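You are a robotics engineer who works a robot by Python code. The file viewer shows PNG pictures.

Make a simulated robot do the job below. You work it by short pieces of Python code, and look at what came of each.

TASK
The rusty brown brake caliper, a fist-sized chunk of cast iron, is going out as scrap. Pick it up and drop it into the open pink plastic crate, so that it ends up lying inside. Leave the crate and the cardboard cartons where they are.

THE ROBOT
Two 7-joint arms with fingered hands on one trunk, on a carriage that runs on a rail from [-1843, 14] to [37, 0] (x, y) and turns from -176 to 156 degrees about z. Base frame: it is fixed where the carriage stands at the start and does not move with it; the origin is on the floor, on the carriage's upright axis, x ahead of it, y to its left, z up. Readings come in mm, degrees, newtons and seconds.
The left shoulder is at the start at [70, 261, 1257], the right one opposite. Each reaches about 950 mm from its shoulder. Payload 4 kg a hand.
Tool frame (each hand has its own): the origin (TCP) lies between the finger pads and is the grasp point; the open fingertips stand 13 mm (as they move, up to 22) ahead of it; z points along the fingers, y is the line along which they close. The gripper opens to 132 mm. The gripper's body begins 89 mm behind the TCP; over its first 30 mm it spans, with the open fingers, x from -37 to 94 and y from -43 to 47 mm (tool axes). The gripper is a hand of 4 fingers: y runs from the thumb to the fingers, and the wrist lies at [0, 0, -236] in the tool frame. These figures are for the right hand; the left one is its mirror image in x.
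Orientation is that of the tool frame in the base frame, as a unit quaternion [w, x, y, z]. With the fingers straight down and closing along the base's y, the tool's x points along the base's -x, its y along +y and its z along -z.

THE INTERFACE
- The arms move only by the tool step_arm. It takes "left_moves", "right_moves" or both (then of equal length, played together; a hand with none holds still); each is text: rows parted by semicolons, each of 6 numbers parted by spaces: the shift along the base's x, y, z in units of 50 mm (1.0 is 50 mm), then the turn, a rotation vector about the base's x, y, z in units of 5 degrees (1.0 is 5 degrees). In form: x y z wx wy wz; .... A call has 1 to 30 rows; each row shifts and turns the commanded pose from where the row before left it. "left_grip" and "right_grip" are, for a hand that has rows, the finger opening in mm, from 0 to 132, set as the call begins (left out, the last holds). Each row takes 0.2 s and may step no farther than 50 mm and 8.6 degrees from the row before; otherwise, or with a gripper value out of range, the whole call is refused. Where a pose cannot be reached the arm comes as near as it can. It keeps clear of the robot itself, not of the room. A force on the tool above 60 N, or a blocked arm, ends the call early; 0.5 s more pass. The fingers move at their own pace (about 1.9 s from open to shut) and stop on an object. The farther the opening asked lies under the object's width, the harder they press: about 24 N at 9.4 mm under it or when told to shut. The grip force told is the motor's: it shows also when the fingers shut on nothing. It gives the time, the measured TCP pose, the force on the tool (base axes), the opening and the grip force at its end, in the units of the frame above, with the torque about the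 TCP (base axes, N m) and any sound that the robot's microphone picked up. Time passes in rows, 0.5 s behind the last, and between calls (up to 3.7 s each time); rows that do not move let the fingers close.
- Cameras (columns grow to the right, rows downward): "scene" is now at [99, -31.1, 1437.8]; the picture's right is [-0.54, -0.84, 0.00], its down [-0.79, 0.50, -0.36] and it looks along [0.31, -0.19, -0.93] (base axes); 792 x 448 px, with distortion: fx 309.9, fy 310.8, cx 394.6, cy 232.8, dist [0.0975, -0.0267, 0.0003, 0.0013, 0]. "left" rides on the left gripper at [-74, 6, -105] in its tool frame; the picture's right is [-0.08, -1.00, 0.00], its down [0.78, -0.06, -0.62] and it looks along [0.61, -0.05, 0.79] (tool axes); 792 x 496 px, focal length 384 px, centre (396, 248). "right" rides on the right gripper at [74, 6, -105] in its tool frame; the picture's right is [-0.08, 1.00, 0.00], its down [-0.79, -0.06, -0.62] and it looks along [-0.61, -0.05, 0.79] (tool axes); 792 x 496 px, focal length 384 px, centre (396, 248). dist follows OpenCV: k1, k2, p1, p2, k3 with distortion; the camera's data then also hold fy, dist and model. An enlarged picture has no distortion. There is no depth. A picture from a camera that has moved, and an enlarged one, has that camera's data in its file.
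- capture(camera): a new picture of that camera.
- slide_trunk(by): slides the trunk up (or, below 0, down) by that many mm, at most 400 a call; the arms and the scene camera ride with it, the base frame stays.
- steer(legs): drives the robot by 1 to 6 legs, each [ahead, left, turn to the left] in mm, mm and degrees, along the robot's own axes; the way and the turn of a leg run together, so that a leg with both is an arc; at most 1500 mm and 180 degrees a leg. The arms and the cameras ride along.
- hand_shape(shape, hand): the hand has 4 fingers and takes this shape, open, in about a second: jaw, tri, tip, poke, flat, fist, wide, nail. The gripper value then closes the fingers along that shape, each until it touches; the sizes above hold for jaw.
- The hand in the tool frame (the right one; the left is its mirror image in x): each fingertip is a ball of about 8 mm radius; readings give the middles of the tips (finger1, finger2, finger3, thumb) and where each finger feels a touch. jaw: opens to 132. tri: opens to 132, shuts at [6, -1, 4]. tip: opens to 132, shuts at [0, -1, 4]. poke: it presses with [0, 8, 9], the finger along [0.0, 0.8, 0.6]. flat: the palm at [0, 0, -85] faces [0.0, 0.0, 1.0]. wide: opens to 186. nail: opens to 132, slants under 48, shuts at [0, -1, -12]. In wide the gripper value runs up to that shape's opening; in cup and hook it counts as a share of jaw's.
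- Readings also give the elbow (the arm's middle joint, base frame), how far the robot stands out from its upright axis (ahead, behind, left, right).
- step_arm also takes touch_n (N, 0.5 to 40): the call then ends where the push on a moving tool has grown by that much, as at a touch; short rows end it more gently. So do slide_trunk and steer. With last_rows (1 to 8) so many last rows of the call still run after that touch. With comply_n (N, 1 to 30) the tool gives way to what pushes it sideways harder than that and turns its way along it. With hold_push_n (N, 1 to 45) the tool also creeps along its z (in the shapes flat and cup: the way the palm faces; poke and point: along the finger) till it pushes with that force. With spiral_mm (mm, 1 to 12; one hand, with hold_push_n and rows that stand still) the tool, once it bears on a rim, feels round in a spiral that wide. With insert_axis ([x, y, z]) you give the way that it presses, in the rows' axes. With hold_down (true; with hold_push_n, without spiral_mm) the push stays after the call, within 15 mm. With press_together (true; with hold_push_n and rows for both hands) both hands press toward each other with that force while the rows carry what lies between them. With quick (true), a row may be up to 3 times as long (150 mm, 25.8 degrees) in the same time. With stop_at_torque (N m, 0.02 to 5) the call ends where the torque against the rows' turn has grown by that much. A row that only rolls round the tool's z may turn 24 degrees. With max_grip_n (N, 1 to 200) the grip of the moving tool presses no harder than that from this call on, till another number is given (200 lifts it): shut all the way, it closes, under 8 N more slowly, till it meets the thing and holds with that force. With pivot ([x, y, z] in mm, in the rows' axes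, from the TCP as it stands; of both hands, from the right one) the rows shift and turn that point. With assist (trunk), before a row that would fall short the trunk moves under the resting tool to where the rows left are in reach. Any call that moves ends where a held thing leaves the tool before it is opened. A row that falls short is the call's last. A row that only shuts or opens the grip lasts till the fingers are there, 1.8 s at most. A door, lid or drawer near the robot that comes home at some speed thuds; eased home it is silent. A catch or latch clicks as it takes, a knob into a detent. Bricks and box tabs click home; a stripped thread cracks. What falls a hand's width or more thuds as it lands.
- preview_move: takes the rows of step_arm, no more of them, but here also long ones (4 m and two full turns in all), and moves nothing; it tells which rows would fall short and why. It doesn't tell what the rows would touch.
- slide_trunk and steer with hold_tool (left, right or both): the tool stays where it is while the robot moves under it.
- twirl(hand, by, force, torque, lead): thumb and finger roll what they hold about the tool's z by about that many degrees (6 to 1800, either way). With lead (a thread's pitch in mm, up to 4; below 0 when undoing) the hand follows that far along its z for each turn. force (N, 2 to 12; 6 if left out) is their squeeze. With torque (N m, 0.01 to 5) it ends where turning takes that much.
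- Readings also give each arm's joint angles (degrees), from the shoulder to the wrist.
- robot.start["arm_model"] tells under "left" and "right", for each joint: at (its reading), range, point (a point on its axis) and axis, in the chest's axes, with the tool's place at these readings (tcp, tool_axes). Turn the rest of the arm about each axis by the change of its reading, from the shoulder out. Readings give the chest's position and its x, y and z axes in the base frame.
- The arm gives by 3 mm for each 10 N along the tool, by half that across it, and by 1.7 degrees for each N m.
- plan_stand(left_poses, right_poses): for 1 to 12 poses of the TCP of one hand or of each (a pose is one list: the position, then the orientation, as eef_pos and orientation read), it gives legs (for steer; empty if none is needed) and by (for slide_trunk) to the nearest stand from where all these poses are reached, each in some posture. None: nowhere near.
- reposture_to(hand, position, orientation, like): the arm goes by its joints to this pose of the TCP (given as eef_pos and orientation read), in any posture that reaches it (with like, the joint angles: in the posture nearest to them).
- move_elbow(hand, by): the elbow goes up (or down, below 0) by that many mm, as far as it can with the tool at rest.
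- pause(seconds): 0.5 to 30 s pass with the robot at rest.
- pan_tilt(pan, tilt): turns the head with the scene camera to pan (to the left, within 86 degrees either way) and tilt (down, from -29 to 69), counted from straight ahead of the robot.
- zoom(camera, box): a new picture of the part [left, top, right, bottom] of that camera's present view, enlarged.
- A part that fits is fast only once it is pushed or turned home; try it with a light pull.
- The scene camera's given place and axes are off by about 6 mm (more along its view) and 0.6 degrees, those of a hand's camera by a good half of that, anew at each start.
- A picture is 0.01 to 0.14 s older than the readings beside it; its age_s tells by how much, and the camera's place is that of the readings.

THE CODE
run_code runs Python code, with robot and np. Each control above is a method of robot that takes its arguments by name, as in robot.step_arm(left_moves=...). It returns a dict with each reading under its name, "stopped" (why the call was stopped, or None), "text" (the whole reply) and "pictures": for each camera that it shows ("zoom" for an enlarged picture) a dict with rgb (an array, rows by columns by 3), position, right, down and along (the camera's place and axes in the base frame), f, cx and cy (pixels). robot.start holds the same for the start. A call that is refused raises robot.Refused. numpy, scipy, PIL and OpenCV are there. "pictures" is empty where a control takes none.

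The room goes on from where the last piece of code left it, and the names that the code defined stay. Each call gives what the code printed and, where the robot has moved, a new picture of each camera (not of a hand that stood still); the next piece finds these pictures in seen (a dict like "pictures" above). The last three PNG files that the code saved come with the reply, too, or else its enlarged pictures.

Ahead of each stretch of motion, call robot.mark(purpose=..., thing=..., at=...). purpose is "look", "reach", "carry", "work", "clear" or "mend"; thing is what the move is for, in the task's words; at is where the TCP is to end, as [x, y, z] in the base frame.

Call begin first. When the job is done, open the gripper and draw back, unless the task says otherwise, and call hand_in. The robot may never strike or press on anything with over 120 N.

Request:
begin()

```text
The code runs in /workdir/runs/start0.
t: 0.0
left_eef_pos: [481.5, 57.6, 670.6]
left_orientation: [0.0, -0.001, 1.0, 0.0]
left_wrist_force: [-1.2, -0.3, -0.4]
left_torque: [0.0, 0.01, 0.0]
left_grip_width: 131.8
left_grip_force: 0.1
left_shape: jaw
left_fingertips: [[-23.4, 74.3, 5.8], [-0.4, 73.8, 5.1], [23.9, 74.3, 5.6], [-0.5, -76.3, 3.8]]
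left_joint angles: [12.2, -7.1, -34.9, 82.0, 1.3, -96.0, 125.7]
left_elbow: [173.0, 196.6, 902.2]
right_eef_pos: [503.0, -431.2, 638.9]
right_orientation: [0.0, 0.0, 1.0, 0.001]
right_wrist_force: [0.0, -0.1, -0.3]
right_torque: [-0.02, 0.01, -0.02]
right_grip_width: 131.9
right_grip_force: 0.1
right_shape: jaw
right_fingertips: [[23.0, 73.9, 5.2], [-0.4, 74.4, 4.9], [-22.9, 73.9, 4.9], [0.0, -75.1, 3.5]]
right_joint angles: [11.5, 24.3, -15.2, 79.9, 26.2, -86.0, -80.6]
right_elbow: [168.6, -408.2, 930.2]
trunk travel left (down, up): [-735.0, 205.0]
robot x, y, heading: [1.9, -2.0, 0.0]
stands out: [581.0, 2054.0, 325.0, 518.0]
chest position: [-1.1, -0.1, 1256.8]
chest axes: [[1.0, 0.0, 0.0], [0.0, 1.0, 0.0], [0.0, 0.0, 1.0]]
head pan, tilt: [-32.4, 68.8]
at 0 s; pictures: scene, right, left
```

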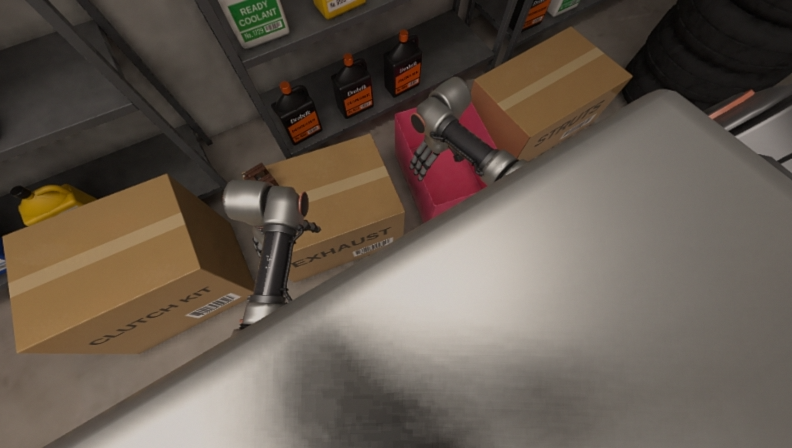

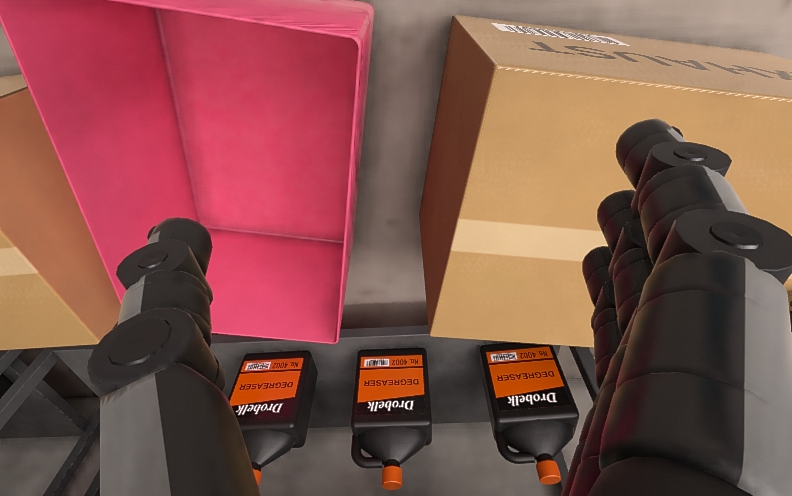

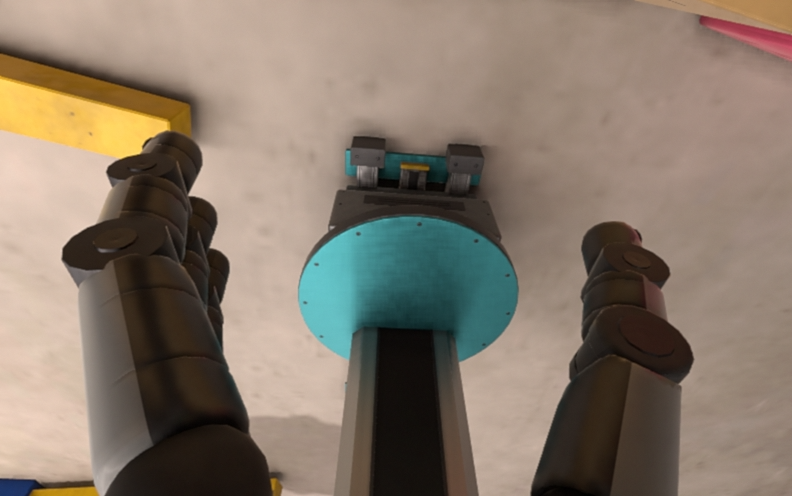

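```python
print(robot.start.keys())
for k,v in robot.start['pictures'].items():
    print(k,{a:b for a,b in v.items() if a!='rgb'})
print(robot.start['arm_model'])
z=robot.zoom(camera='scene',box=[200,120,340,240])
z=robot.zoom(camera='scene',box=[220,50,560,290])
```

```text
dict_keys(['stopped', 'text', 't', 'left_eef_pos', 'left_orientation', 'left_wrist_force', 'left_torque', 'left_grip_width', 'left_grip_force', 'left_shape', 'left_fingertips', 'left_joint angles', 'left_elbow', 'right_eef_pos', 'right_orientation', 'right_wrist_force', 'right_torque', 'right_grip_width', 'right_grip_force', 'right_shape', 'right_fingertips', 'right_joint angles', 'right_elbow', 'trunk travel left (down, up)', 'robot x, y, heading', 'stands out', 'chest position', 'chest axes', 'head pan, tilt', 'pictures', 'arm_model'])
scene {'position': array([  99. ,  -31.1, 1437.8]), 'right': array([-0.5357, -0.8444,  0.    ]), 'down': array([-0.787 ,  0.4993, -0.3624]), 'along': array([ 0.306 , -0.1941, -0.932 ]), 'f': 309.9, 'cx': 394.6, 'cy': 232.8, 'fy': 310.8, 'dist': array([ 0.0975, -0.0267,  0.0003,  0.0013,  0.    ]), 'model': 'radial', 'age_s': 0.116}
right {'position': array([ 430.2, -424.7,  745.2]), 'right': array([ 0.0759,  0.9971, -0.0017]), 'down': array([ 0.7848, -0.0586,  0.617 ]), 'along': array([ 0.615 , -0.0481, -0.787 ]), 'f': 383.7, 'cx': 396.0, 'cy': 248.0, 'age_s': 0.106}
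left {'position': array([555. ,  62.7, 775.4]), 'right': array([ 0.0776, -0.997 , -0.0011]), 'down': array([-0.7852, -0.0618,  0.6162]), 'along': array([-0.6144, -0.047 , -0.7875]), 'f': 383.7, 'cx': 396.0, 'cy': 248.0, 'age_s': 0.126}
{'left': {'at': [12.23, -7.11, -34.92, 81.95, 1.27, -96.02, 125.66], 'range': [[-66.0, 170.0], [-23.0, 147.0], [-147.0, 147.0], [2.0, 144.0], [-164.0, 164.0], [-115.0, 115.0], [-172.0, 172.0]], 'point': [[70.0, 187.9, 0.0], [70.0, 261.0, 0.0], [93.5, 247.2, -108.4], [172.9, 197.1, -353.7], [261.5, 134.4, -373.8], [480.7, 56.8, -350.3], [480.7, 56.8, -405.3]], 'axis': [[0.0, -1.0, 0.0], [0.9773, 0.0, 0.2118], [-0.2102, 0.1238, 0.9698], [-0.581, -0.8136, -0.022], [-0.808, 0.5798, -0.1048], [-0.583, -0.8125, 0.0001], [0.0002, 0.0, 1.0]], 'slides': [False, False, False, False, False, False, False], 'tcp': [480.7, 56.8, -586.6], 'tool_axes': [[-1.0, 0.0001, 0.0002], [0.0001, 1.0, 0.0], [-0.0002, 0.0, -1.0]]}, 'right': {'at': [11.49, 24.3, -15.2, 79.95, 26.24, -85.96, -80.6], 'range': [[-66.0, 170.0], [-23.0, 147.0], [-147.0, 147.0], [2.0, 144.0], [-164.0, 164.0], [-115.0, 115.0], [-172.0, 172.0]], 'point': [[70.0, -187.9, 0.0], [70.0, -261.0, 0.0], [90.3, -307.0, -99.8], [168.0, -406.9, -330.1], [272.3, -403.6, -365.6], [504.0, -430.7, -381.4], [504.0, -430.7, -436.4]], 'axis': [[0.0, -1.0, 0.0], [-0.9799, 0.0, -0.1993], [0.1816, -0.4115, -0.8931], [0.1779, -0.8795, 0.4414], [0.984, 0.1635, -0.0707], [0.164, -0.9865, 0.0004], [-0.0001, -0.0004, -1.0]], 'slides': [False, False, False, False, False, False, False], 'tcp': [504.0, -430.8, -617.8], 'tool_axes': [[-1.0, -0.0006, 0.0001], [-0.0006, 1.0, -0.0004], [-0.0001, -0.0004, -1.0]]}}
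at 0 s; pictures: 002_zoom.png, 003_zoom.png
```

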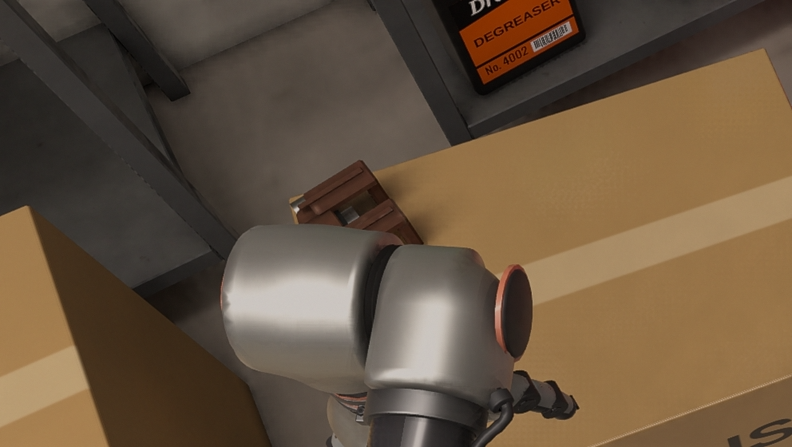

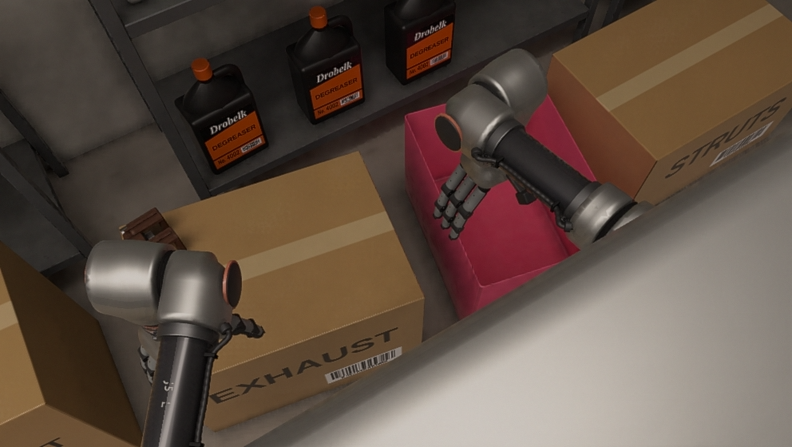

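```python
import cv2
from PIL import Image
def ray(p,u,v):
    if 'dist' in p and p['dist'] is not None and np.any(p['dist']):
        K=np.array([[p['f'],0,p['cx']],[0,p.get('fy',p['f']),p['cy']],[0,0,1]])
        x,y=cv2.undistortPoints(np.array([[[u,v]]],float),K,np.array(p['dist']))[0,0]
    else:
        x=(u-p['cx'])/p['f']; y=(v-p['cy'])/p.get('fy',p['f'])
    d=np.array(p['along'])+x*np.array(p['right'])+y*np.array(p['down'])
    return np.array(p['position'],float),d/np.linalg.norm(d)
def onz(p,u,v,z):
    o,d=ray(p,u,v); return o+d*(z-o[2])/d[2]
def tri(*rs):
    A=np.zeros((3,3));b=np.zeros(3)
    for o,d in rs:
        M=np.eye(3)-np.outer(d,d);A+=M;b+=M@o
    x=np.linalg.solve(A,b)
    return x.round(1),[round(float(np.linalg.norm(np.cross(x-o,d))),1) for o,d in rs]
def proj(p,X):
    d=np.array(X,float)-p['position']; z=d@p['along']
    x,y=d@p['right']/z,d@p['down']/z
    if 'dist' in p and p['dist'] is not None and np.any(p['dist']):
        k=p['dist'];r=x*x+y*y;s=1+k[0]*r+k[1]*r*r
        x,y=x*s+2*k[2]*x*y+k[3]*(r+2*x*x),y*s+k[2]*(r+2*y*y)+2*k[3]*x*y
    return np.array([p['cx']+p['f']*x,p['cy']+p.get('fy',p['f'])*y])
P0=robot.start['pictures'];S=P0['scene'];R=P0['right']
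Z1=robot.zoom(camera='scene',box=[200,120,340,240])['pictures']['zoom']
Z2=robot.zoom(camera='scene',box=[220,50,560,290])['pictures']['zoom']
print({a:b for a,b in Z1.items() if a!='rgb'})
print('carton near right',tri(ray(Z2,424,298),ray(R,497,66)))
print('carton far right',tri(ray(Z2,359,152),ray(R,431,336)))
print('crate far left',tri(ray(Z2,405,115),ray(R,337,343)))
print('crate near left',tri(ray(Z2,481,286),ray(R,360,39)))
Z3=robot.zoom(camera='scene',box=[230,150,300,200])['pictures']['zoom']
```

```text
{'position': array([  99. ,  -31.1, 1437.8]), 'right': array([-0.5357, -0.8444,  0.    ]), 'down': array([-0.787 ,  0.4993, -0.3624]), 'along': array([ 0.306 , -0.1941, -0.932 ]), 'f': 1173.3, 'cx': 855.5, 'cy': 419.8, 'age_s': 0.116}
carton near right (array([ 519.5, -337.5,  345.3]), [8.0, 8.0])
carton far right (array([ 871.5, -404.6,  384.1]), [5.9, 5.9])
crate far left (array([ 924.8, -557. ,  350.4]), [2.2, 2.2])
crate near left (array([ 498.8, -473.5,  282. ]), [6.8, 6.8])
at 0 s; pictures: 004_zoom.png, 005_zoom.png, 006_zoom.png
```

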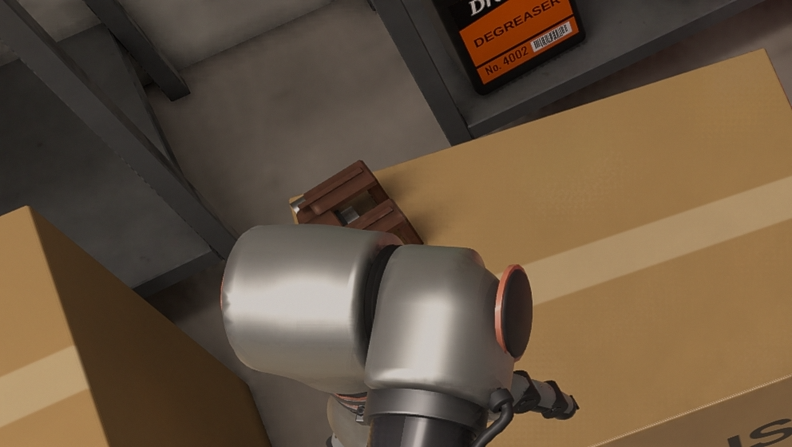

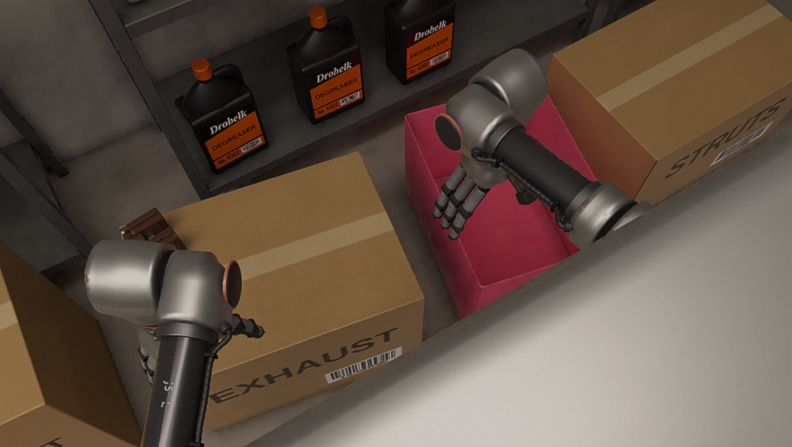

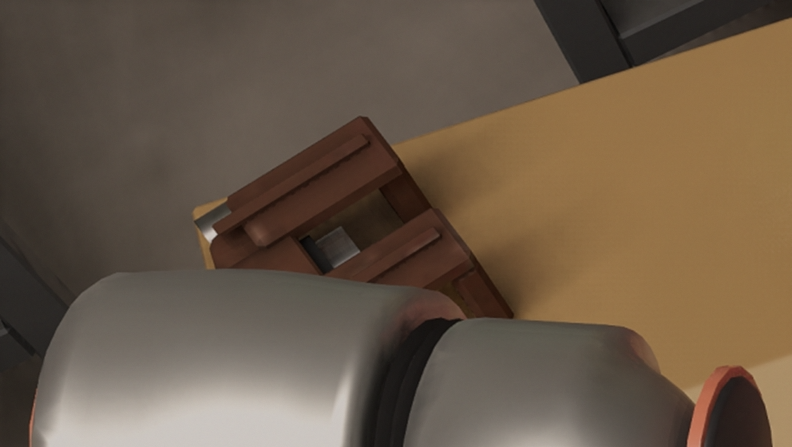

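```python
np.set_printoptions(precision=1,suppress=True)
print('floor near right',onz(R,452,16,0),onz(Z2,421,341,0))
print('floor far right',onz(R,420,213,0))
for z in (320,340,360,380,400):
    print(z,'NR',onz(R,497,66,z),onz(Z2,424,298,z),'FR',onz(R,431,336,z),onz(Z2,359,152,z),'FL',onz(Z3,194,208,z))
for z in (260,280,300,320,340):
    print(z,'crate NL',onz(R,360,39,z),onz(Z2,481,286,z),'FL',onz(R,337,343,z),onz(Z2,405,115,z),'FR',onz(Z2,548,77,z))
print(onz(R,199,227,10),onz(R,342,242,10),onz(R,157,10,10))
a=robot.zoom(camera='right',box=[380,0,792,350])
a=robot.zoom(camera='right',box=[0,0,420,350])
a=robot.zoom(camera='scene',box=[0,0,396,300])
```

```text
floor near right [ 527.5 -339.4    0. ] [ 542.4 -362.2    0. ]
floor far right [ 914.5 -407.4    0. ]
320 NR [ 533.6 -329.4  320. ] [ 520.8 -346.   320. ] FR [ 958.3 -405.3  320. ] [ 912.7 -422.   320. ] FL [1021.5  122.9  320. ]
340 NR [ 528.8 -333.9  340. ] [ 513.2 -340.4  340. ] FR [ 933.5 -406.2  340. ] [ 898.1 -415.   340. ] FL [1005.   120.2  340. ]
360 NR [ 523.9 -338.3  360. ] [ 505.7 -334.7  360. ] FR [ 908.6 -407.2  360. ] [ 883.6 -408.   360. ] FL [988.5 117.4 360. ]
380 NR [ 519.  -342.8  380. ] [ 498.2 -329.1  380. ] FR [ 883.8 -408.1  380. ] [ 869. -401.  380.] FL [972.  114.7 380. ]
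400 NR [ 514.2 -347.3  400. ] [ 490.6 -323.5  400. ] FR [ 858.9 -409.   400. ] [ 854.4 -394.   400. ] FL [955.5 111.9 400. ]
260 crate NL [ 508.1 -472.1  260. ] [ 500.4 -485.3  260. ] FL [1040.7 -590.   260. ] [ 992.  -598.2  260. ] FR [ 898.5 -975.5  260. ]
280 crate NL [ 504.9 -470.2  280. ] [ 493.6 -477.6  280. ] FL [1015.5 -583.1  280. ] [ 976.8 -588.6  280. ] FR [ 884.9 -959.5  280. ]
300 crate NL [ 501.7 -468.2  300. ] [ 486.8 -469.9  300. ] FL [ 990.3 -576.3  300. ] [ 961.7 -578.9  300. ] FR [ 871.4 -943.4  300. ]
320 crate NL [ 498.5 -466.3  320. ] [ 480.  -462.2  320. ] FL [ 965.2 -569.5  320. ] [ 946.5 -569.3  320. ] FR [ 857.8 -927.4  320. ]
340 crate NL [ 495.3 -464.3  340. ] [ 473.2 -454.4  340. ] FL [ 940.  -562.7  340. ] [ 931.3 -559.7  340. ] FR [ 844.2 -911.4  340. ]
[ 908.2 -924.    10. ] [ 976.7 -597.8   10. ] [ 481.1 -822.8   10. ]
at 0 s; pictures: 007_zoom.png, 008_zoom.png, 009_zoom.png
```

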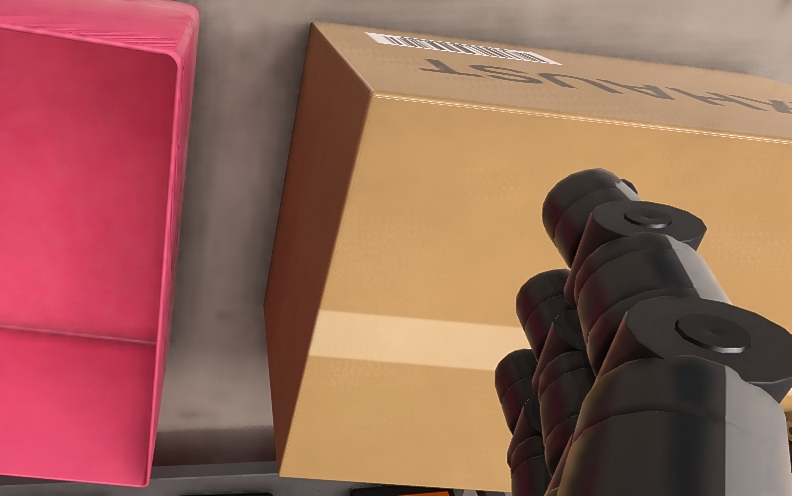

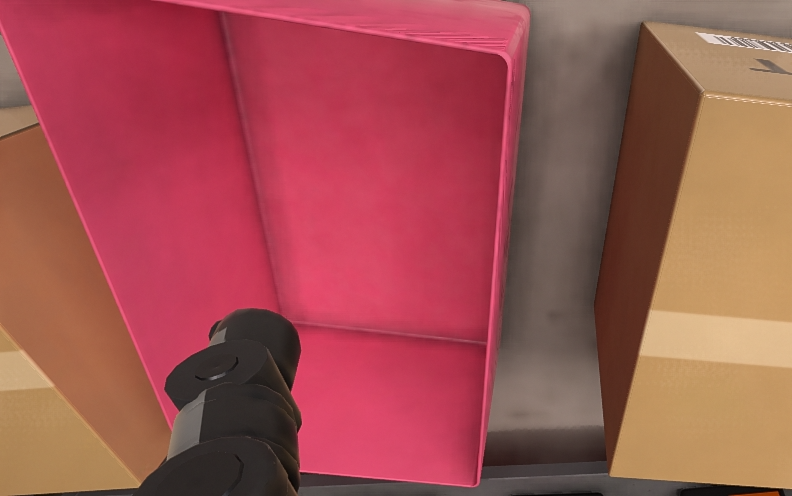

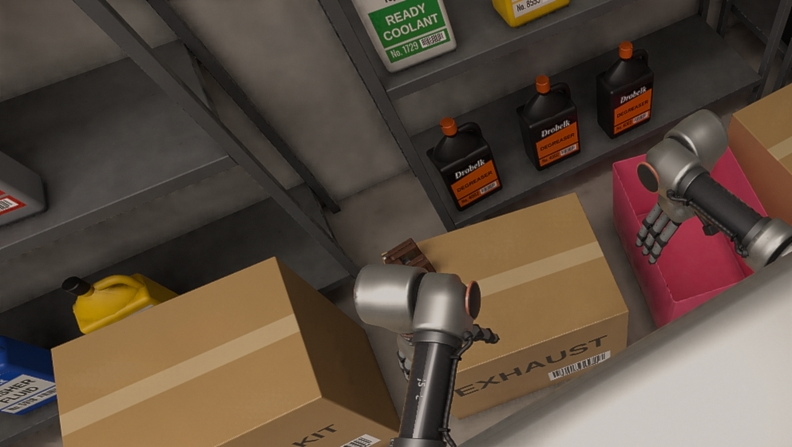

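```python
for z in (390,410):
    print(z,[onz(Z3,*q,z) for q in [(365,116),(228,197),(403,166),(438,208),(472,255),(210,245),(370,140),(240,220),(440,232),(330,280)]])
print('bottom',onz(Z3,514,316,352),onz(Z3,194,208,352))
Z4=a['pictures']['zoom']
# clutch carton
for z in (450,500,550,600,650):
    print(z,[onz(S,*q,z) for q in [(166,175),(3,237),(17,352),(197,272)]])
print('floor',onz(S,137,353,0),onz(S,254,293,0))
print('struts')
for z in (350,400,450):
    print(z,[onz(S,*q,z) for q in [(473,81),(571,27),(632,76),(529,138)]])
print('shelf post foot',onz(S,289,158,100),onz(S,289,158,0),onz(S,226,187,0),onz(S,208,145,0))
from scipy.spatial.transform import Rotation as Rot
def quat(M):
    q=Rot.from_matrix(M).as_quat(); return [float(q[3]),float(q[0]),float(q[1]),float(q[2])]
def mat(q): return Rot.from_quat([q[1],q[2],q[3],q[0]]).as_matrix()
D=mat([0,0,1,0])
def ori(yaw,tilt=0,tdir=0):
    # yaw about base z from the straight-down pose, then lean so the fingers point toward heading tdir
    ax=np.array([np.sin(np.radians(tdir)),-np.cos(np.radians(tdir)),0])
    return Rot.from_rotvec(ax*np.radians(tilt)).as_matrix()@Rot.from_euler('z',yaw,degrees=True).as_matrix()@D
for hand in ('left','right'):
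  for yaw in (0,90,-90):
    for tilt in (0,20):
        r=robot.plan_stand(**{hand+'_poses':[[940,60,380]+quat(ori(yaw,tilt,0))]})
        print(hand,yaw,tilt,r.get('text'))
```

```text
390 [array([967.4,  31.7, 390. ]), array([961. ,  98.7, 390. ]), array([934.8,  28.1, 390. ]), array([907.1,  24. , 390. ]), array([877.7,  21.4, 390. ]), array([942.7, 114.6, 390. ]), array([954.8,  34.8, 390. ]), array([947.4,  98.8, 390. ]), array([895.6,  28.2, 390. ]), array([899. ,  77.9, 390. ])]
410 [array([950.8,  30.5, 410. ]), array([944.5,  96.2, 410. ]), array([918.8,  27. , 410. ]), array([891.7,  22.9, 410. ]), array([862.8,  20.4, 410. ]), array([926.6, 111.8, 410. ]), array([938.4,  33.6, 410. ]), array([931.2,  96.3, 410. ]), array([880.4,  27.1, 410. ]), array([883.7,  75.8, 410. ])]
bottom [867.5  20.6 352. ] [995.1 118.5 352. ]
450 [array([1039.7,  327.5,  450. ]), array([1073.6,  813.8,  450. ]), array([687.4, 840.5, 450. ]), array([646.4, 362. , 450. ])]
500 [array([992.1, 309.3, 500. ]), array([1024.2,  771. ,  500. ]), array([657.7, 796.3, 500. ]), array([618.7, 342.1, 500. ])]
550 [array([944.5, 291.2, 550. ]), array([974.9, 728.2, 550. ]), array([627.9, 752.2, 550. ]), array([591. , 322.2, 550. ])]
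600 [array([896.9, 273. , 600. ]), array([925.6, 685.5, 600. ]), array([598.1, 708.1, 600. ]), array([563.3, 302.3, 600. ])]
650 [array([849.2, 254.9, 650. ]), array([876.3, 642.7, 650. ]), array([568.3, 664. , 650. ]), array([535.5, 282.4, 650. ])]
floor [693.3 851.8   0. ] [666.5 366.    0. ]
struts
350 [array([ 885. , -947.3,  350. ]), array([  888.7, -1516.9,   350. ]), array([  520.3, -1523.2,   350. ]), array([ 513.2, -954.6,  350. ])]
400 [array([ 848.9, -905.2,  400. ]), array([  852.4, -1448.6,   400. ]), array([  500.9, -1454.7,   400. ]), array([ 494.1, -912.2,  400. ])]
450 [array([ 812.8, -863.1,  450. ]), array([  816.1, -1380.3,   450. ]), array([  481.5, -1386.1,   450. ]), array([ 475.1, -869.7,  450. ])]
shelf post foot [1162.7  -76.6  100. ] [1242.3  -80.1    0. ] [1248.6  266.9    0. ] [1537.3  247.7    0. ]
left 0 0 legs: [[33.9, -0.2, 0.0], [0.0, 0.0, -60.0]]
by: -600.0
left 0 20 legs: [[33.9, -0.2, 0.0], [0.0, 0.0, -60.0]]
by: -600.0
left 90 0 legs: [[33.9, -0.2, 0.0], [0.0, 0.0, -60.0]]
by: -600.0
left 90 20 legs: [[33.9, -0.2, 0.0], [0.0, 0.0, -60.0]]
by: -600.0
left -90 0 legs: [[33.9, -0.2, 0.0], [0.0, 0.0, -60.0]]
by: -600.0
left -90 20 legs: [[33.9, -0.2, 0.0], [0.0, 0.0, -60.0]]
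by: -600.0
right 0 0 legs: [[33.9, -0.2, 0.0], [0.0, 0.0, 60.0]]
by: -600.0
right 0 20 legs: [[33.9, -0.2, 0.0], [0.0, 0.0, 60.0]]
by: -600.0
right 90 0 legs: [[33.9, -0.2, 0.0], [0.0, 0.0, 60.0]]
by: -600.0
right 90 20 legs: [[33.9, -0.2, 0.0], [0.0, 0.0, 60.0]]
by: -600.0
right -90 0 legs: [[33.9, -0.2, 0.0], [0.0, 0.0, 60.0]]
by: -600.0
right -90 20 legs: [[33.9, -0.2, 0.0], [0.0, 0.0, 60.0]]
by: -600.0
at 0 s; pictures: scene
```

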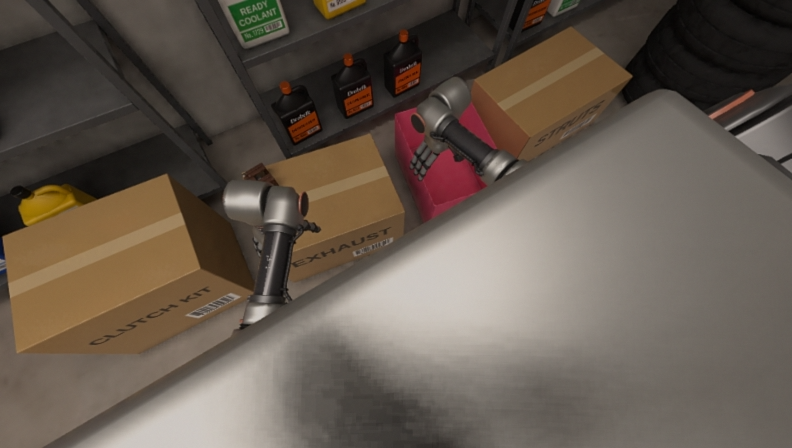

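```python
L=P0['left']
for z in (0,40,80,150):
    print(z,[onz(L,*q,z) for q in [(190,105),(0,55),(172,125),(0,85),(110,155),(0,130),(0,480),(280,480)]])
a=robot.zoom(camera='left',box=[0,0,396,248])
a=robot.zoom(camera='left',box=[0,248,396,496])
for th,by in [(0,0)]:
    for poses in ([[915,65,375]+quat(ori(0)),[660,-670,120]+quat(ori(-50))],[[660,-670,120]+quat(ori(-50))],[[660,-670,200]+quat(ori(-50,15,-50))]):
        print(robot.plan_stand(right_poses=poses)['text'])
```

```text
0 [array([277.8, 452.7,   0. ]), array([343.1, 779.2,  -0. ]), array([233.6, 499.8,   0. ]), array([288. , 808.6,   0. ]), array([155.8, 651.8,   0. ]), array([195., 858.,   0.]), array([-1636.1,  1832.8,     0. ]), array([-1525.9,   468.6,     0. ])]
40 [array([292.1, 432.6,  40. ]), array([354.1, 742.2,  40. ]), array([250.2, 477.2,  40. ]), array([301.8, 770.1,  40. ]), array([176.4, 621.4,  40. ]), array([213.6, 817. ,  40. ]), array([-1523. ,  1741.5,    40. ]), array([-1418.6,   447.7,    40. ])]
80 [array([306.4, 412.5,  80. ]), array([365. , 705.3,  80. ]), array([266.8, 454.7,  80. ]), array([315.5, 731.6,  80. ]), array([197., 591.,  80.]), array([232.2, 776. ,  80. ]), array([-1410. ,  1650.2,    80. ]), array([-1311.2,   426.8,    80. ])]
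150 [array([331.4, 377.3, 150. ]), array([384.1, 640.6, 150. ]), array([295.8, 415.2, 150. ]), array([339.6, 664.3, 150. ]), array([233. , 537.8, 150. ]), array([264.7, 704.2, 150. ]), array([-1212.2,  1490.4,   150. ]), array([-1123.4,   390.1,   150. ])]
legs: None
by: None
legs: [[33.9, -0.2, 0.0], [0.0, 0.0, 30.0]]
by: -700.0
legs: [[33.9, -0.2, 0.0], [0.0, 0.0, 15.0]]
by: -700.0
at 0 s; pictures: scene, 023_zoom.png, 024_zoom.png
```

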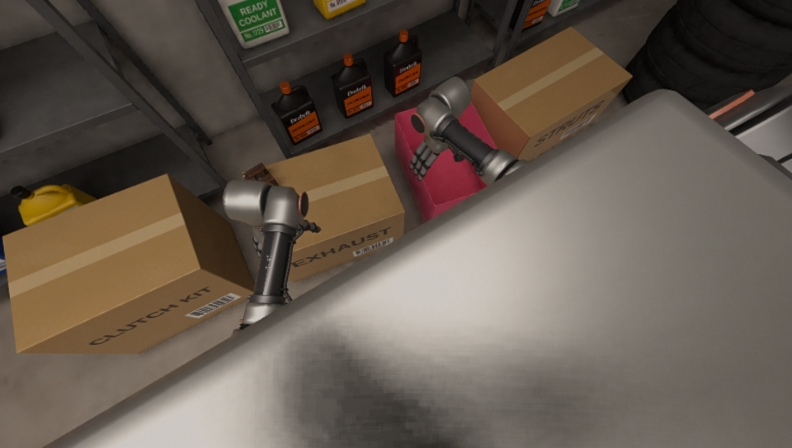

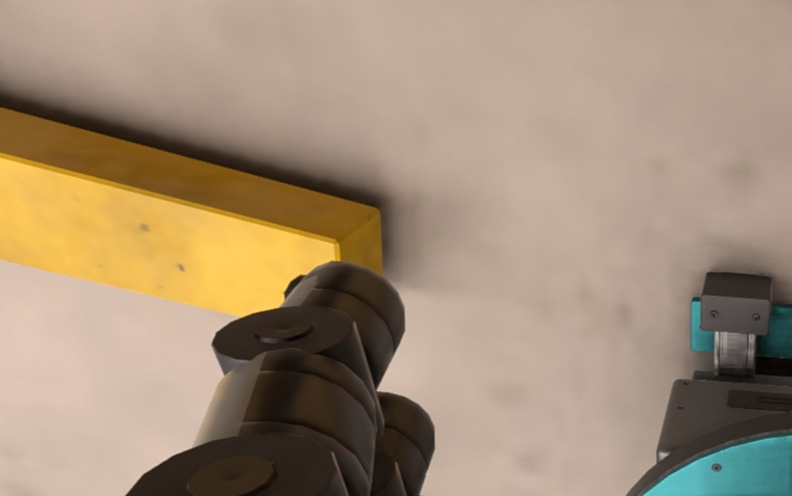

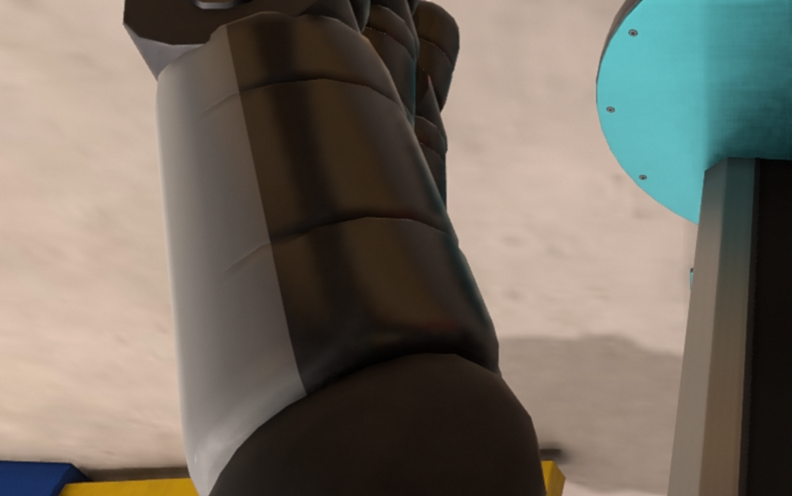

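```python
robot.mark(purpose='reach',thing='brake caliper',at=[915,65,380])
r=robot.steer(legs=[[33.9,-0.2,0],[0,0,25]])
print(r['text'])
S1=robot.capture(camera='scene')['pictures']['scene']; R1=robot.capture(camera='right')['pictures']['right']
u,v=proj(S1,[915,65,380]); print(u,v)
ZS=robot.zoom(camera='scene',box=[u-45,v-30,u+45,v+30])['pictures']['zoom']
u,v=proj(R1,[915,65,380]); print(u,v)
ZR=robot.zoom(camera='right',box=[u-90,v-60,u+90,v+60])['pictures']['zoom']
```

```text
t: 2.8
left_eef_pos: [447.4, 251.9, 669.9]
left_orientation: [-0.001, -0.212, 0.977, -0.001]
left_wrist_force: [0.2, 0.2, -0.1]
left_torque: [-0.01, -0.02, -0.01]
left_grip_width: 131.8
left_grip_force: 0.1
left_shape: jaw
left_fingertips: [[-23.4, 74.3, 5.8], [-0.4, 73.8, 5.1], [23.9, 74.3, 5.6], [-0.5, -76.3, 3.8]]
left_joint angles: [13.0, -5.4, -37.2, 82.4, 3.7, -96.0, 127.7]
left_elbow: [110.1, 262.2, 899.0]
right_eef_pos: [670.9, -183.3, 640.2]
right_orientation: [-0.001, -0.212, 0.977, 0.0]
right_wrist_force: [-0.4, 0.3, -0.2]
right_torque: [-0.02, 0.01, -0.01]
right_grip_width: 131.9
right_grip_force: 0.0
right_shape: jaw
right_fingertips: [[23.0, 73.9, 5.2], [-0.4, 74.4, 4.9], [-22.9, 73.9, 4.9], [0.0, -75.1, 3.5]]
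right_joint angles: [11.5, 24.3, -15.2, 79.9, 26.2, -85.9, -80.6]
right_elbow: [356.5, -301.4, 927.6]
trunk travel left (down, up): [-735.0, 205.0]
robot x, y, heading: [35.4, 1.3, 24.5]
stands out: [581.0, 1943.0, 992.0, 518.0]
chest position: [34.6, -0.9, 1258.5]
chest axes: [[0.9094, 0.4158, -0.0001], [-0.4158, 0.9094, 0.0004], [0.0002, -0.0003, 1.0]]
head pan, tilt: [-32.4, 68.8]
355.6472616613912 151.31946450754094
503.3502621723868 307.5254776546521
at 3 s; pictures: scene, right, left, 032_zoom.png, 033_zoom.png
```

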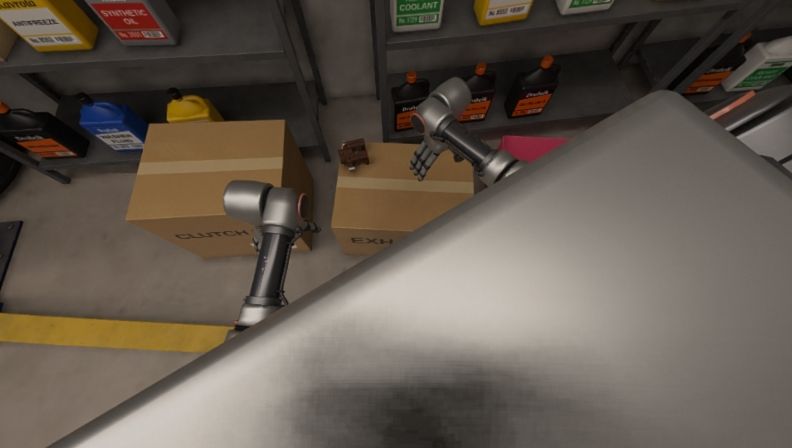

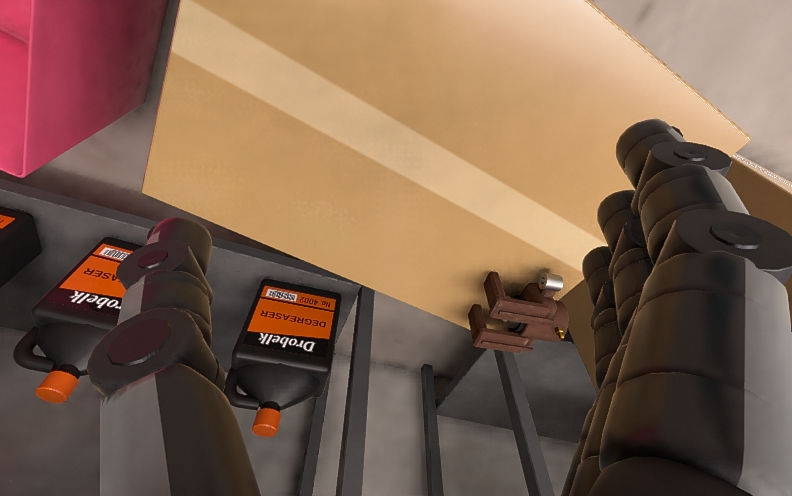

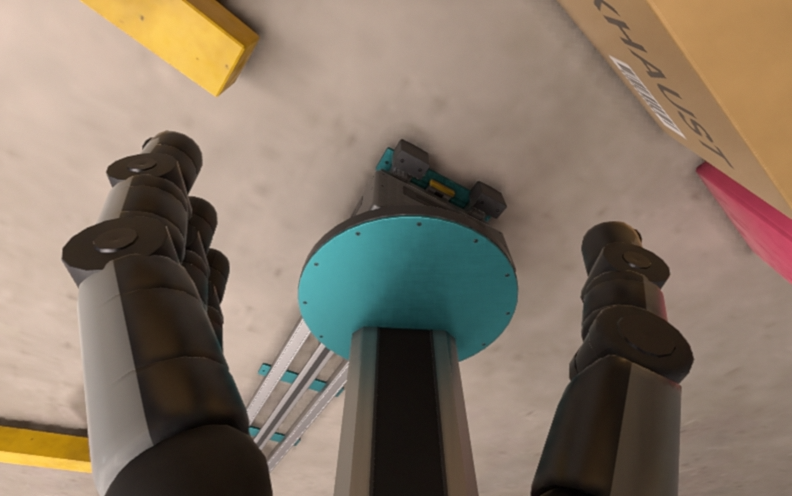

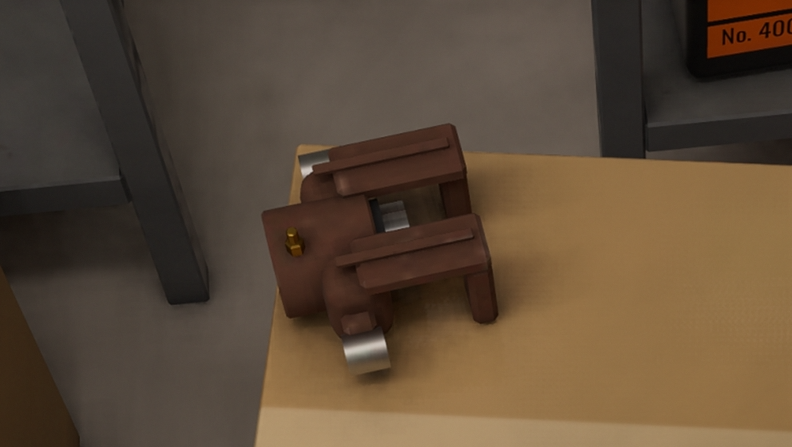

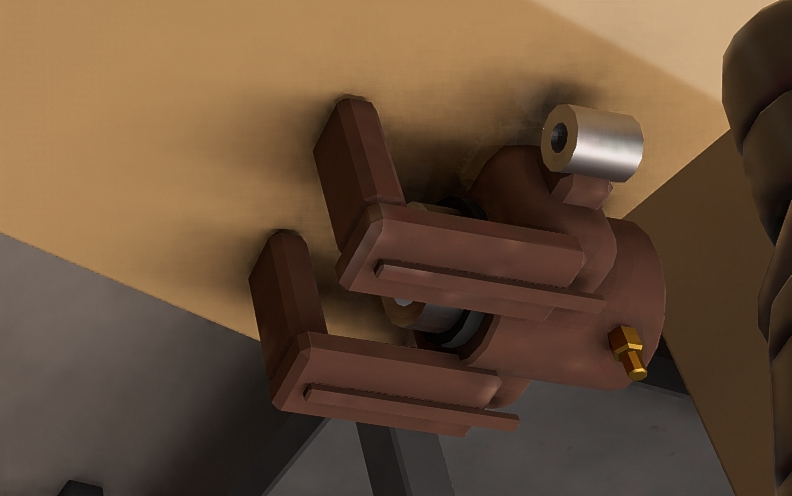

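```python
F={'nipple':((292,232),(638,373)),'nrib -y':((473,233),(378,268)),'nrib +y':((337,262),(604,305)),'frib -y':((449,142),(307,393)),'frib +y':((314,169),(519,423)),
'nfoot':((485,321),(352,97)),'nbush':((366,352),(595,142)),'far top corner':((453,125),(277,408)),'near top corner':((487,262),(380,205)),'near bridge inner corner':((477,214),(343,286)),'far bridge inner':((464,168),(308,335))}
for k,(s,q) in F.items(): print(k,tri(ray(ZS,*s),ray(ZR,*q)))
print('carton NL',tri(ray(S1,331,229),ray(R1,750,139)))
for z in (345,352,360): print(z,'foot',onz(ZR,352,97,z),onz(ZR,286,232,z),'NL',onz(R1,750,139,z),'FR',onz(R1,142,193,z))
print('carton FR',tri(ray(R,431,336),ray(R1,142,193)))
print('crate FL',tri(ray(R,337,343),ray(R1,22,176)))
```

```text
nipple (array([879.2, 114. , 439.1]), [5.5, 5.5])
nrib -y (array([870.3,  22.9, 433.6]), [5.7, 5.7])
nrib +y (array([863.1,  93.6, 432.2]), [5.5, 5.5])
frib -y (array([924.9,  28.9, 436.6]), [5.1, 5.1])
frib +y (array([919.2, 100.2, 433.6]), [4.5, 4.5])
nfoot (array([861.3,  23.7, 368.6]), [6.2, 6.2])
nbush (array([835.8,  87.1, 391.3]), [6.2, 6.2])
far top corner (array([937.2,  25.7, 434.1]), [5.2, 5.2])
near top corner (array([857.9,  18.1, 423.2]), [4.5, 4.5])
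near bridge inner corner (array([883.5,  19.6, 430.7]), [5.5, 5.5])
far bridge inner (array([912.9,  23.6, 426.9]), [3.4, 3.4])
carton NL (array([612.7, 194.6, 351. ]), [9.3, 9.3])
345 foot [885.7  40.2 345. ] [951.5  49.8 345. ] NL [620.9 208.2 345. ] FR [ 920.6 -412.4  345. ]
352 foot [880.8  35.8 352. ] [945.3  45.2 352. ] NL [620.5 200.9 352. ] FR [ 915.  -408.9  352. ]
360 foot [875.   30.9 360. ] [938.3  40.1 360. ] NL [620.1 192.6 360. ] FR [ 908.6 -404.8  360. ]
carton FR (array([ 911.6, -406.8,  357. ]), [0.6, 0.6])
crate FL (array([ 975.8, -572.1,  310. ]), [1.3, 1.3])
at 3 s; pictures: none, as the robot has not moved
```

```python
from scipy.optimize import least_squares
AM=robot.start['arm_model']
def fk(hand,q):
    m=AM[hand];Rm=np.eye(3);t=np.zeros(3);pts=[]
    for i in range(7):
        ax=np.array(m['axis'][i]);ax=ax/np.linalg.norm(ax);p=np.array(m['point'][i])
        pts.append(Rm@p+t)
        Ri=Rot.from_rotvec(ax*np.radians(q[i]-m['at'][i])).as_matrix()
        t=Rm@(p-Ri@p)+t;Rm=Rm@Ri
    return Rm@np.array(m['tcp'])+t,Rm@np.array(m['tool_axes']).T,pts
def ik(hand,pos,M,th,zc,q0,xy=(35,0)):
    C=Rot.from_euler('z',th,degrees=True).as_matrix();c=np.array([xy[0],xy[1],zc])
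    p=C.T@(np.array(pos)-c);Mm=C.T@M;rg=np.array(AM[hand]['range'])
    def f(q):
        a,b,_=fk(hand,q);return np.r_[a-p,Rot.from_matrix(b@Mm.T).as_rotvec()*300,0.01*(q-q0)]
    s=least_squares(f,np.clip(q0,rg[:,0]+3,rg[:,1]-3),bounds=(rg[:,0]+2,rg[:,1]-2))
    pts=fk(hand,s.x)[2]
    return s.x,round(float(np.linalg.norm(s.fun[:6])),1),C@pts[3]+c
q0=np.array([40,50,-15,40,26,-86,110.])
for th in (50,57,65):
  for zc in (858,808):
    print(th,zc,'grasp',ik('right',[905,82,402],ori(185.5),th,zc,q0))
print('hover',ik('right',[905,82,520],ori(185.5),57,858,q0))
for zc,z in ((858,480),(858,330),(708,200),(658,130),(608,100)):
    print(zc,z,ik('right',[645,-660,z],ori(150),28,zc,q0))
L1=r['pictures']['left'] if r['pictures'] else seen['left']
print('bar',tri(ray(L,170,122),ray(L1,218,96)))
# housing rear and leg face
for z in (412,420): print(z,'rear top',onz(ZR,662,325,z),onz(ZR,655,355,z),'rib',onz(ZR,378,268,z+5),onz(ZR,307,393,z+5),'corner',onz(ZR,380,205,z),onz(ZR,277,408,z))
```

```text
50 858 grasp (array([ 46.2,  32.1, -12.6,  44.4,  31.1, -91.1, 120.1]), 0.0, array([588.9, -44.7, 659.1]))
50 808 grasp (array([ 46.1,  33.7, -10.7,  52.7,  31.2, -99. , 122. ]), 0.0, array([593.5, -54.9, 613.1]))
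57 858 grasp (array([ 34.1,  39.7,  -2.7,  55.7,  33.8, -94.7, 122.2]), 0.0, array([592.6, -55.6, 637.2]))
57 808 grasp (array([  34.6,   41.1,   -0.4,   62.2,   33.9, -102.1,  123.6]), 0.0, array([598.2, -61.3, 594.5]))
65 858 grasp (array([ 19.9,  44.4,  13.3,  63.1,  34.5, -97.2, 121.7]), 0.0, array([591.6, -52.6, 622.5]))
65 808 grasp (array([  21.1,   44.9,   16.7,   68.6,   33.1, -104.9,  122. ]), 0.0, array([596.5, -51.4, 578.7]))
hover (array([  37.9,   42.6,    1.5,   67.8,   33.7, -111.2,  124.5]), 0.0, array([609.1, -59.1, 661.2]))
858 480 (array([   4.2,   49.8,   51.2,   65.8,   26.4, -108.5,   93.5]), 0.0, array([ 391.8, -445.9,  637.9]))
858 330 (array([  0.5,  50.9,  32.3,  45.5,  41.1, -81.9,  95.6]), 0.0, array([ 385.2, -448.8,  636.1]))
708 200 (array([ -0.5,  50.1,  36.6,  50. ,  38.5, -86.1,  96. ]), 0.0, array([ 379.6, -449.7,  483.1]))
658 130 (array([  0.5,  50.9,  32.3,  45.5,  41.1, -81.9,  95.6]), 0.0, array([ 385.2, -448.8,  436.1]))
608 100 (array([ -0.5,  50.1,  36.6,  50. ,  38.5, -86.1,  96. ]), 0.0, array([ 379.6, -449.7,  383.1]))
bar (array([264.6, 427.2, 164.2]), [39.8, 39.8])
412 rear top [889.3 138.3 412. ] [902.4 145.  412. ] rib [892.6  36.7 417. ] [953.   44.8 417. ] corner [872.8  27.3 412. ] [968.9  43.  412. ]
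420 rear top [882.3 130.  420. ] [895.1 136.6 420. ] rib [885.5  30.7 425. ] [944.4  38.6 425. ] corner [866.3  21.7 420. ] [960.  37. 420.]
at 3 s; pictures: none, as the robot has not moved
```

```python
robot.mark(purpose='reach',thing='brake caliper',at=[905,82,400])
r=robot.steer(legs=[[0,0,32.5]])
print(r['stopped'],r['robot x, y, heading'],r['right_eef_pos'],r['left_eef_pos'])
if not r['stopped']:
    r=robot.slide_trunk(by=-400,hold_tool='right')
    print(r['text'])
```

```text
None [31.4, -0.4, 57.3] [669.1, 188.6, 639.0] [247.0, 434.7, 669.7]
t: 11.3
left_eef_pos: [246.4, 435.3, 271.4]
left_orientation: [0.001, -0.479, 0.878, 0.001]
left_wrist_force: [0.6, 0.2, 0.4]
left_torque: [-0.04, 0.0, 0.0]
left_grip_width: 131.8
left_grip_force: 0.1
left_shape: jaw
left_fingertips: [[-23.4, 74.3, 5.8], [-0.4, 73.8, 5.1], [23.9, 74.3, 5.6], [-0.5, -76.3, 3.8]]
left_joint angles: [13.0, -5.4, -37.2, 81.9, 3.7, -95.6, 127.7]
left_elbow: [-42.9, 260.5, 506.1]
right_eef_pos: [669.1, 190.6, 638.4]
right_orientation: [0.0, -0.479, 0.878, 0.0]
right_wrist_force: [-0.1, 0.4, -0.8]
right_torque: [-0.03, 0.0, 0.0]
right_grip_width: 131.9
right_grip_force: 0.2
right_shape: jaw
right_fingertips: [[23.0, 73.9, 5.2], [-0.4, 74.4, 4.9], [-22.9, 73.9, 4.9], [0.0, -75.1, 3.5]]
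right_joint angles: [44.4, 61.0, -30.1, 120.0, 80.1, -115.2, -44.4]
right_elbow: [641.0, -125.6, 739.3]
trunk travel left (down, up): [-335.0, 605.0]
robot x, y, heading: [31.3, -0.4, 57.4]
stands out: [581.0, 1222.0, 1827.0, 663.0]
chest position: [34.3, -0.8, 861.5]
chest axes: [[0.5423, 0.8402, 0.0], [-0.8402, 0.5423, 0.0], [0.0, 0.0, 1.0]]
head pan, tilt: [-32.4, 68.8]
at 11 s; pictures: scene, right, left
```

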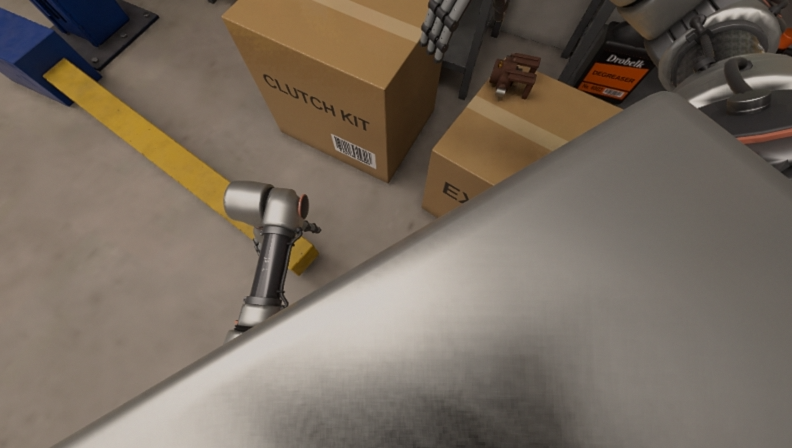

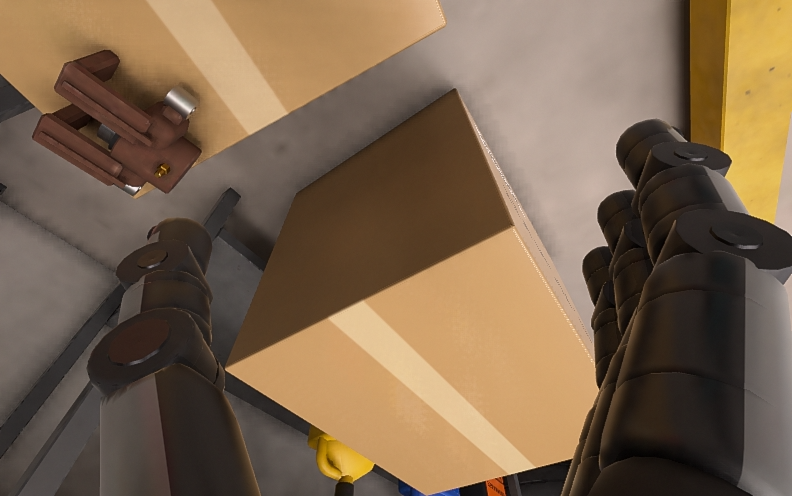

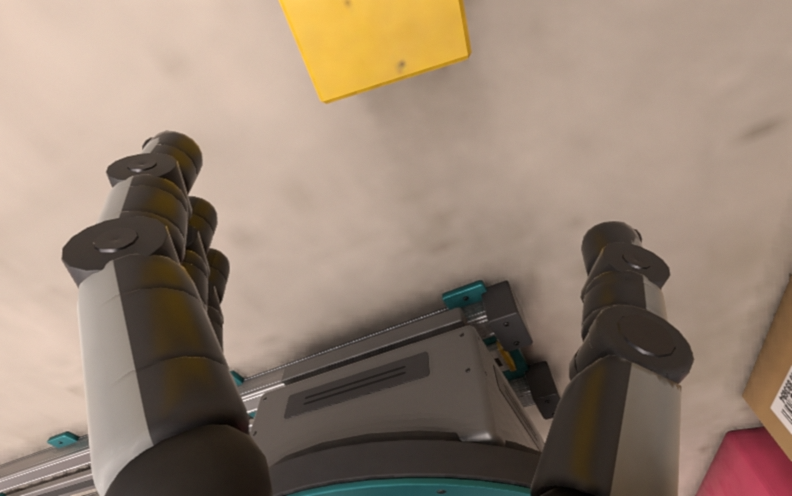

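```python
S2=seen['scene'];R2=seen['right']
ZS2=robot.zoom(camera='scene',box=[470,45,565,110])['pictures']['zoom']
ZR2=robot.zoom(camera='right',box=[10,40,250,205])['pictures']['zoom']
```

```text
at 11 s; pictures: 038_zoom.png, 039_zoom.png
```

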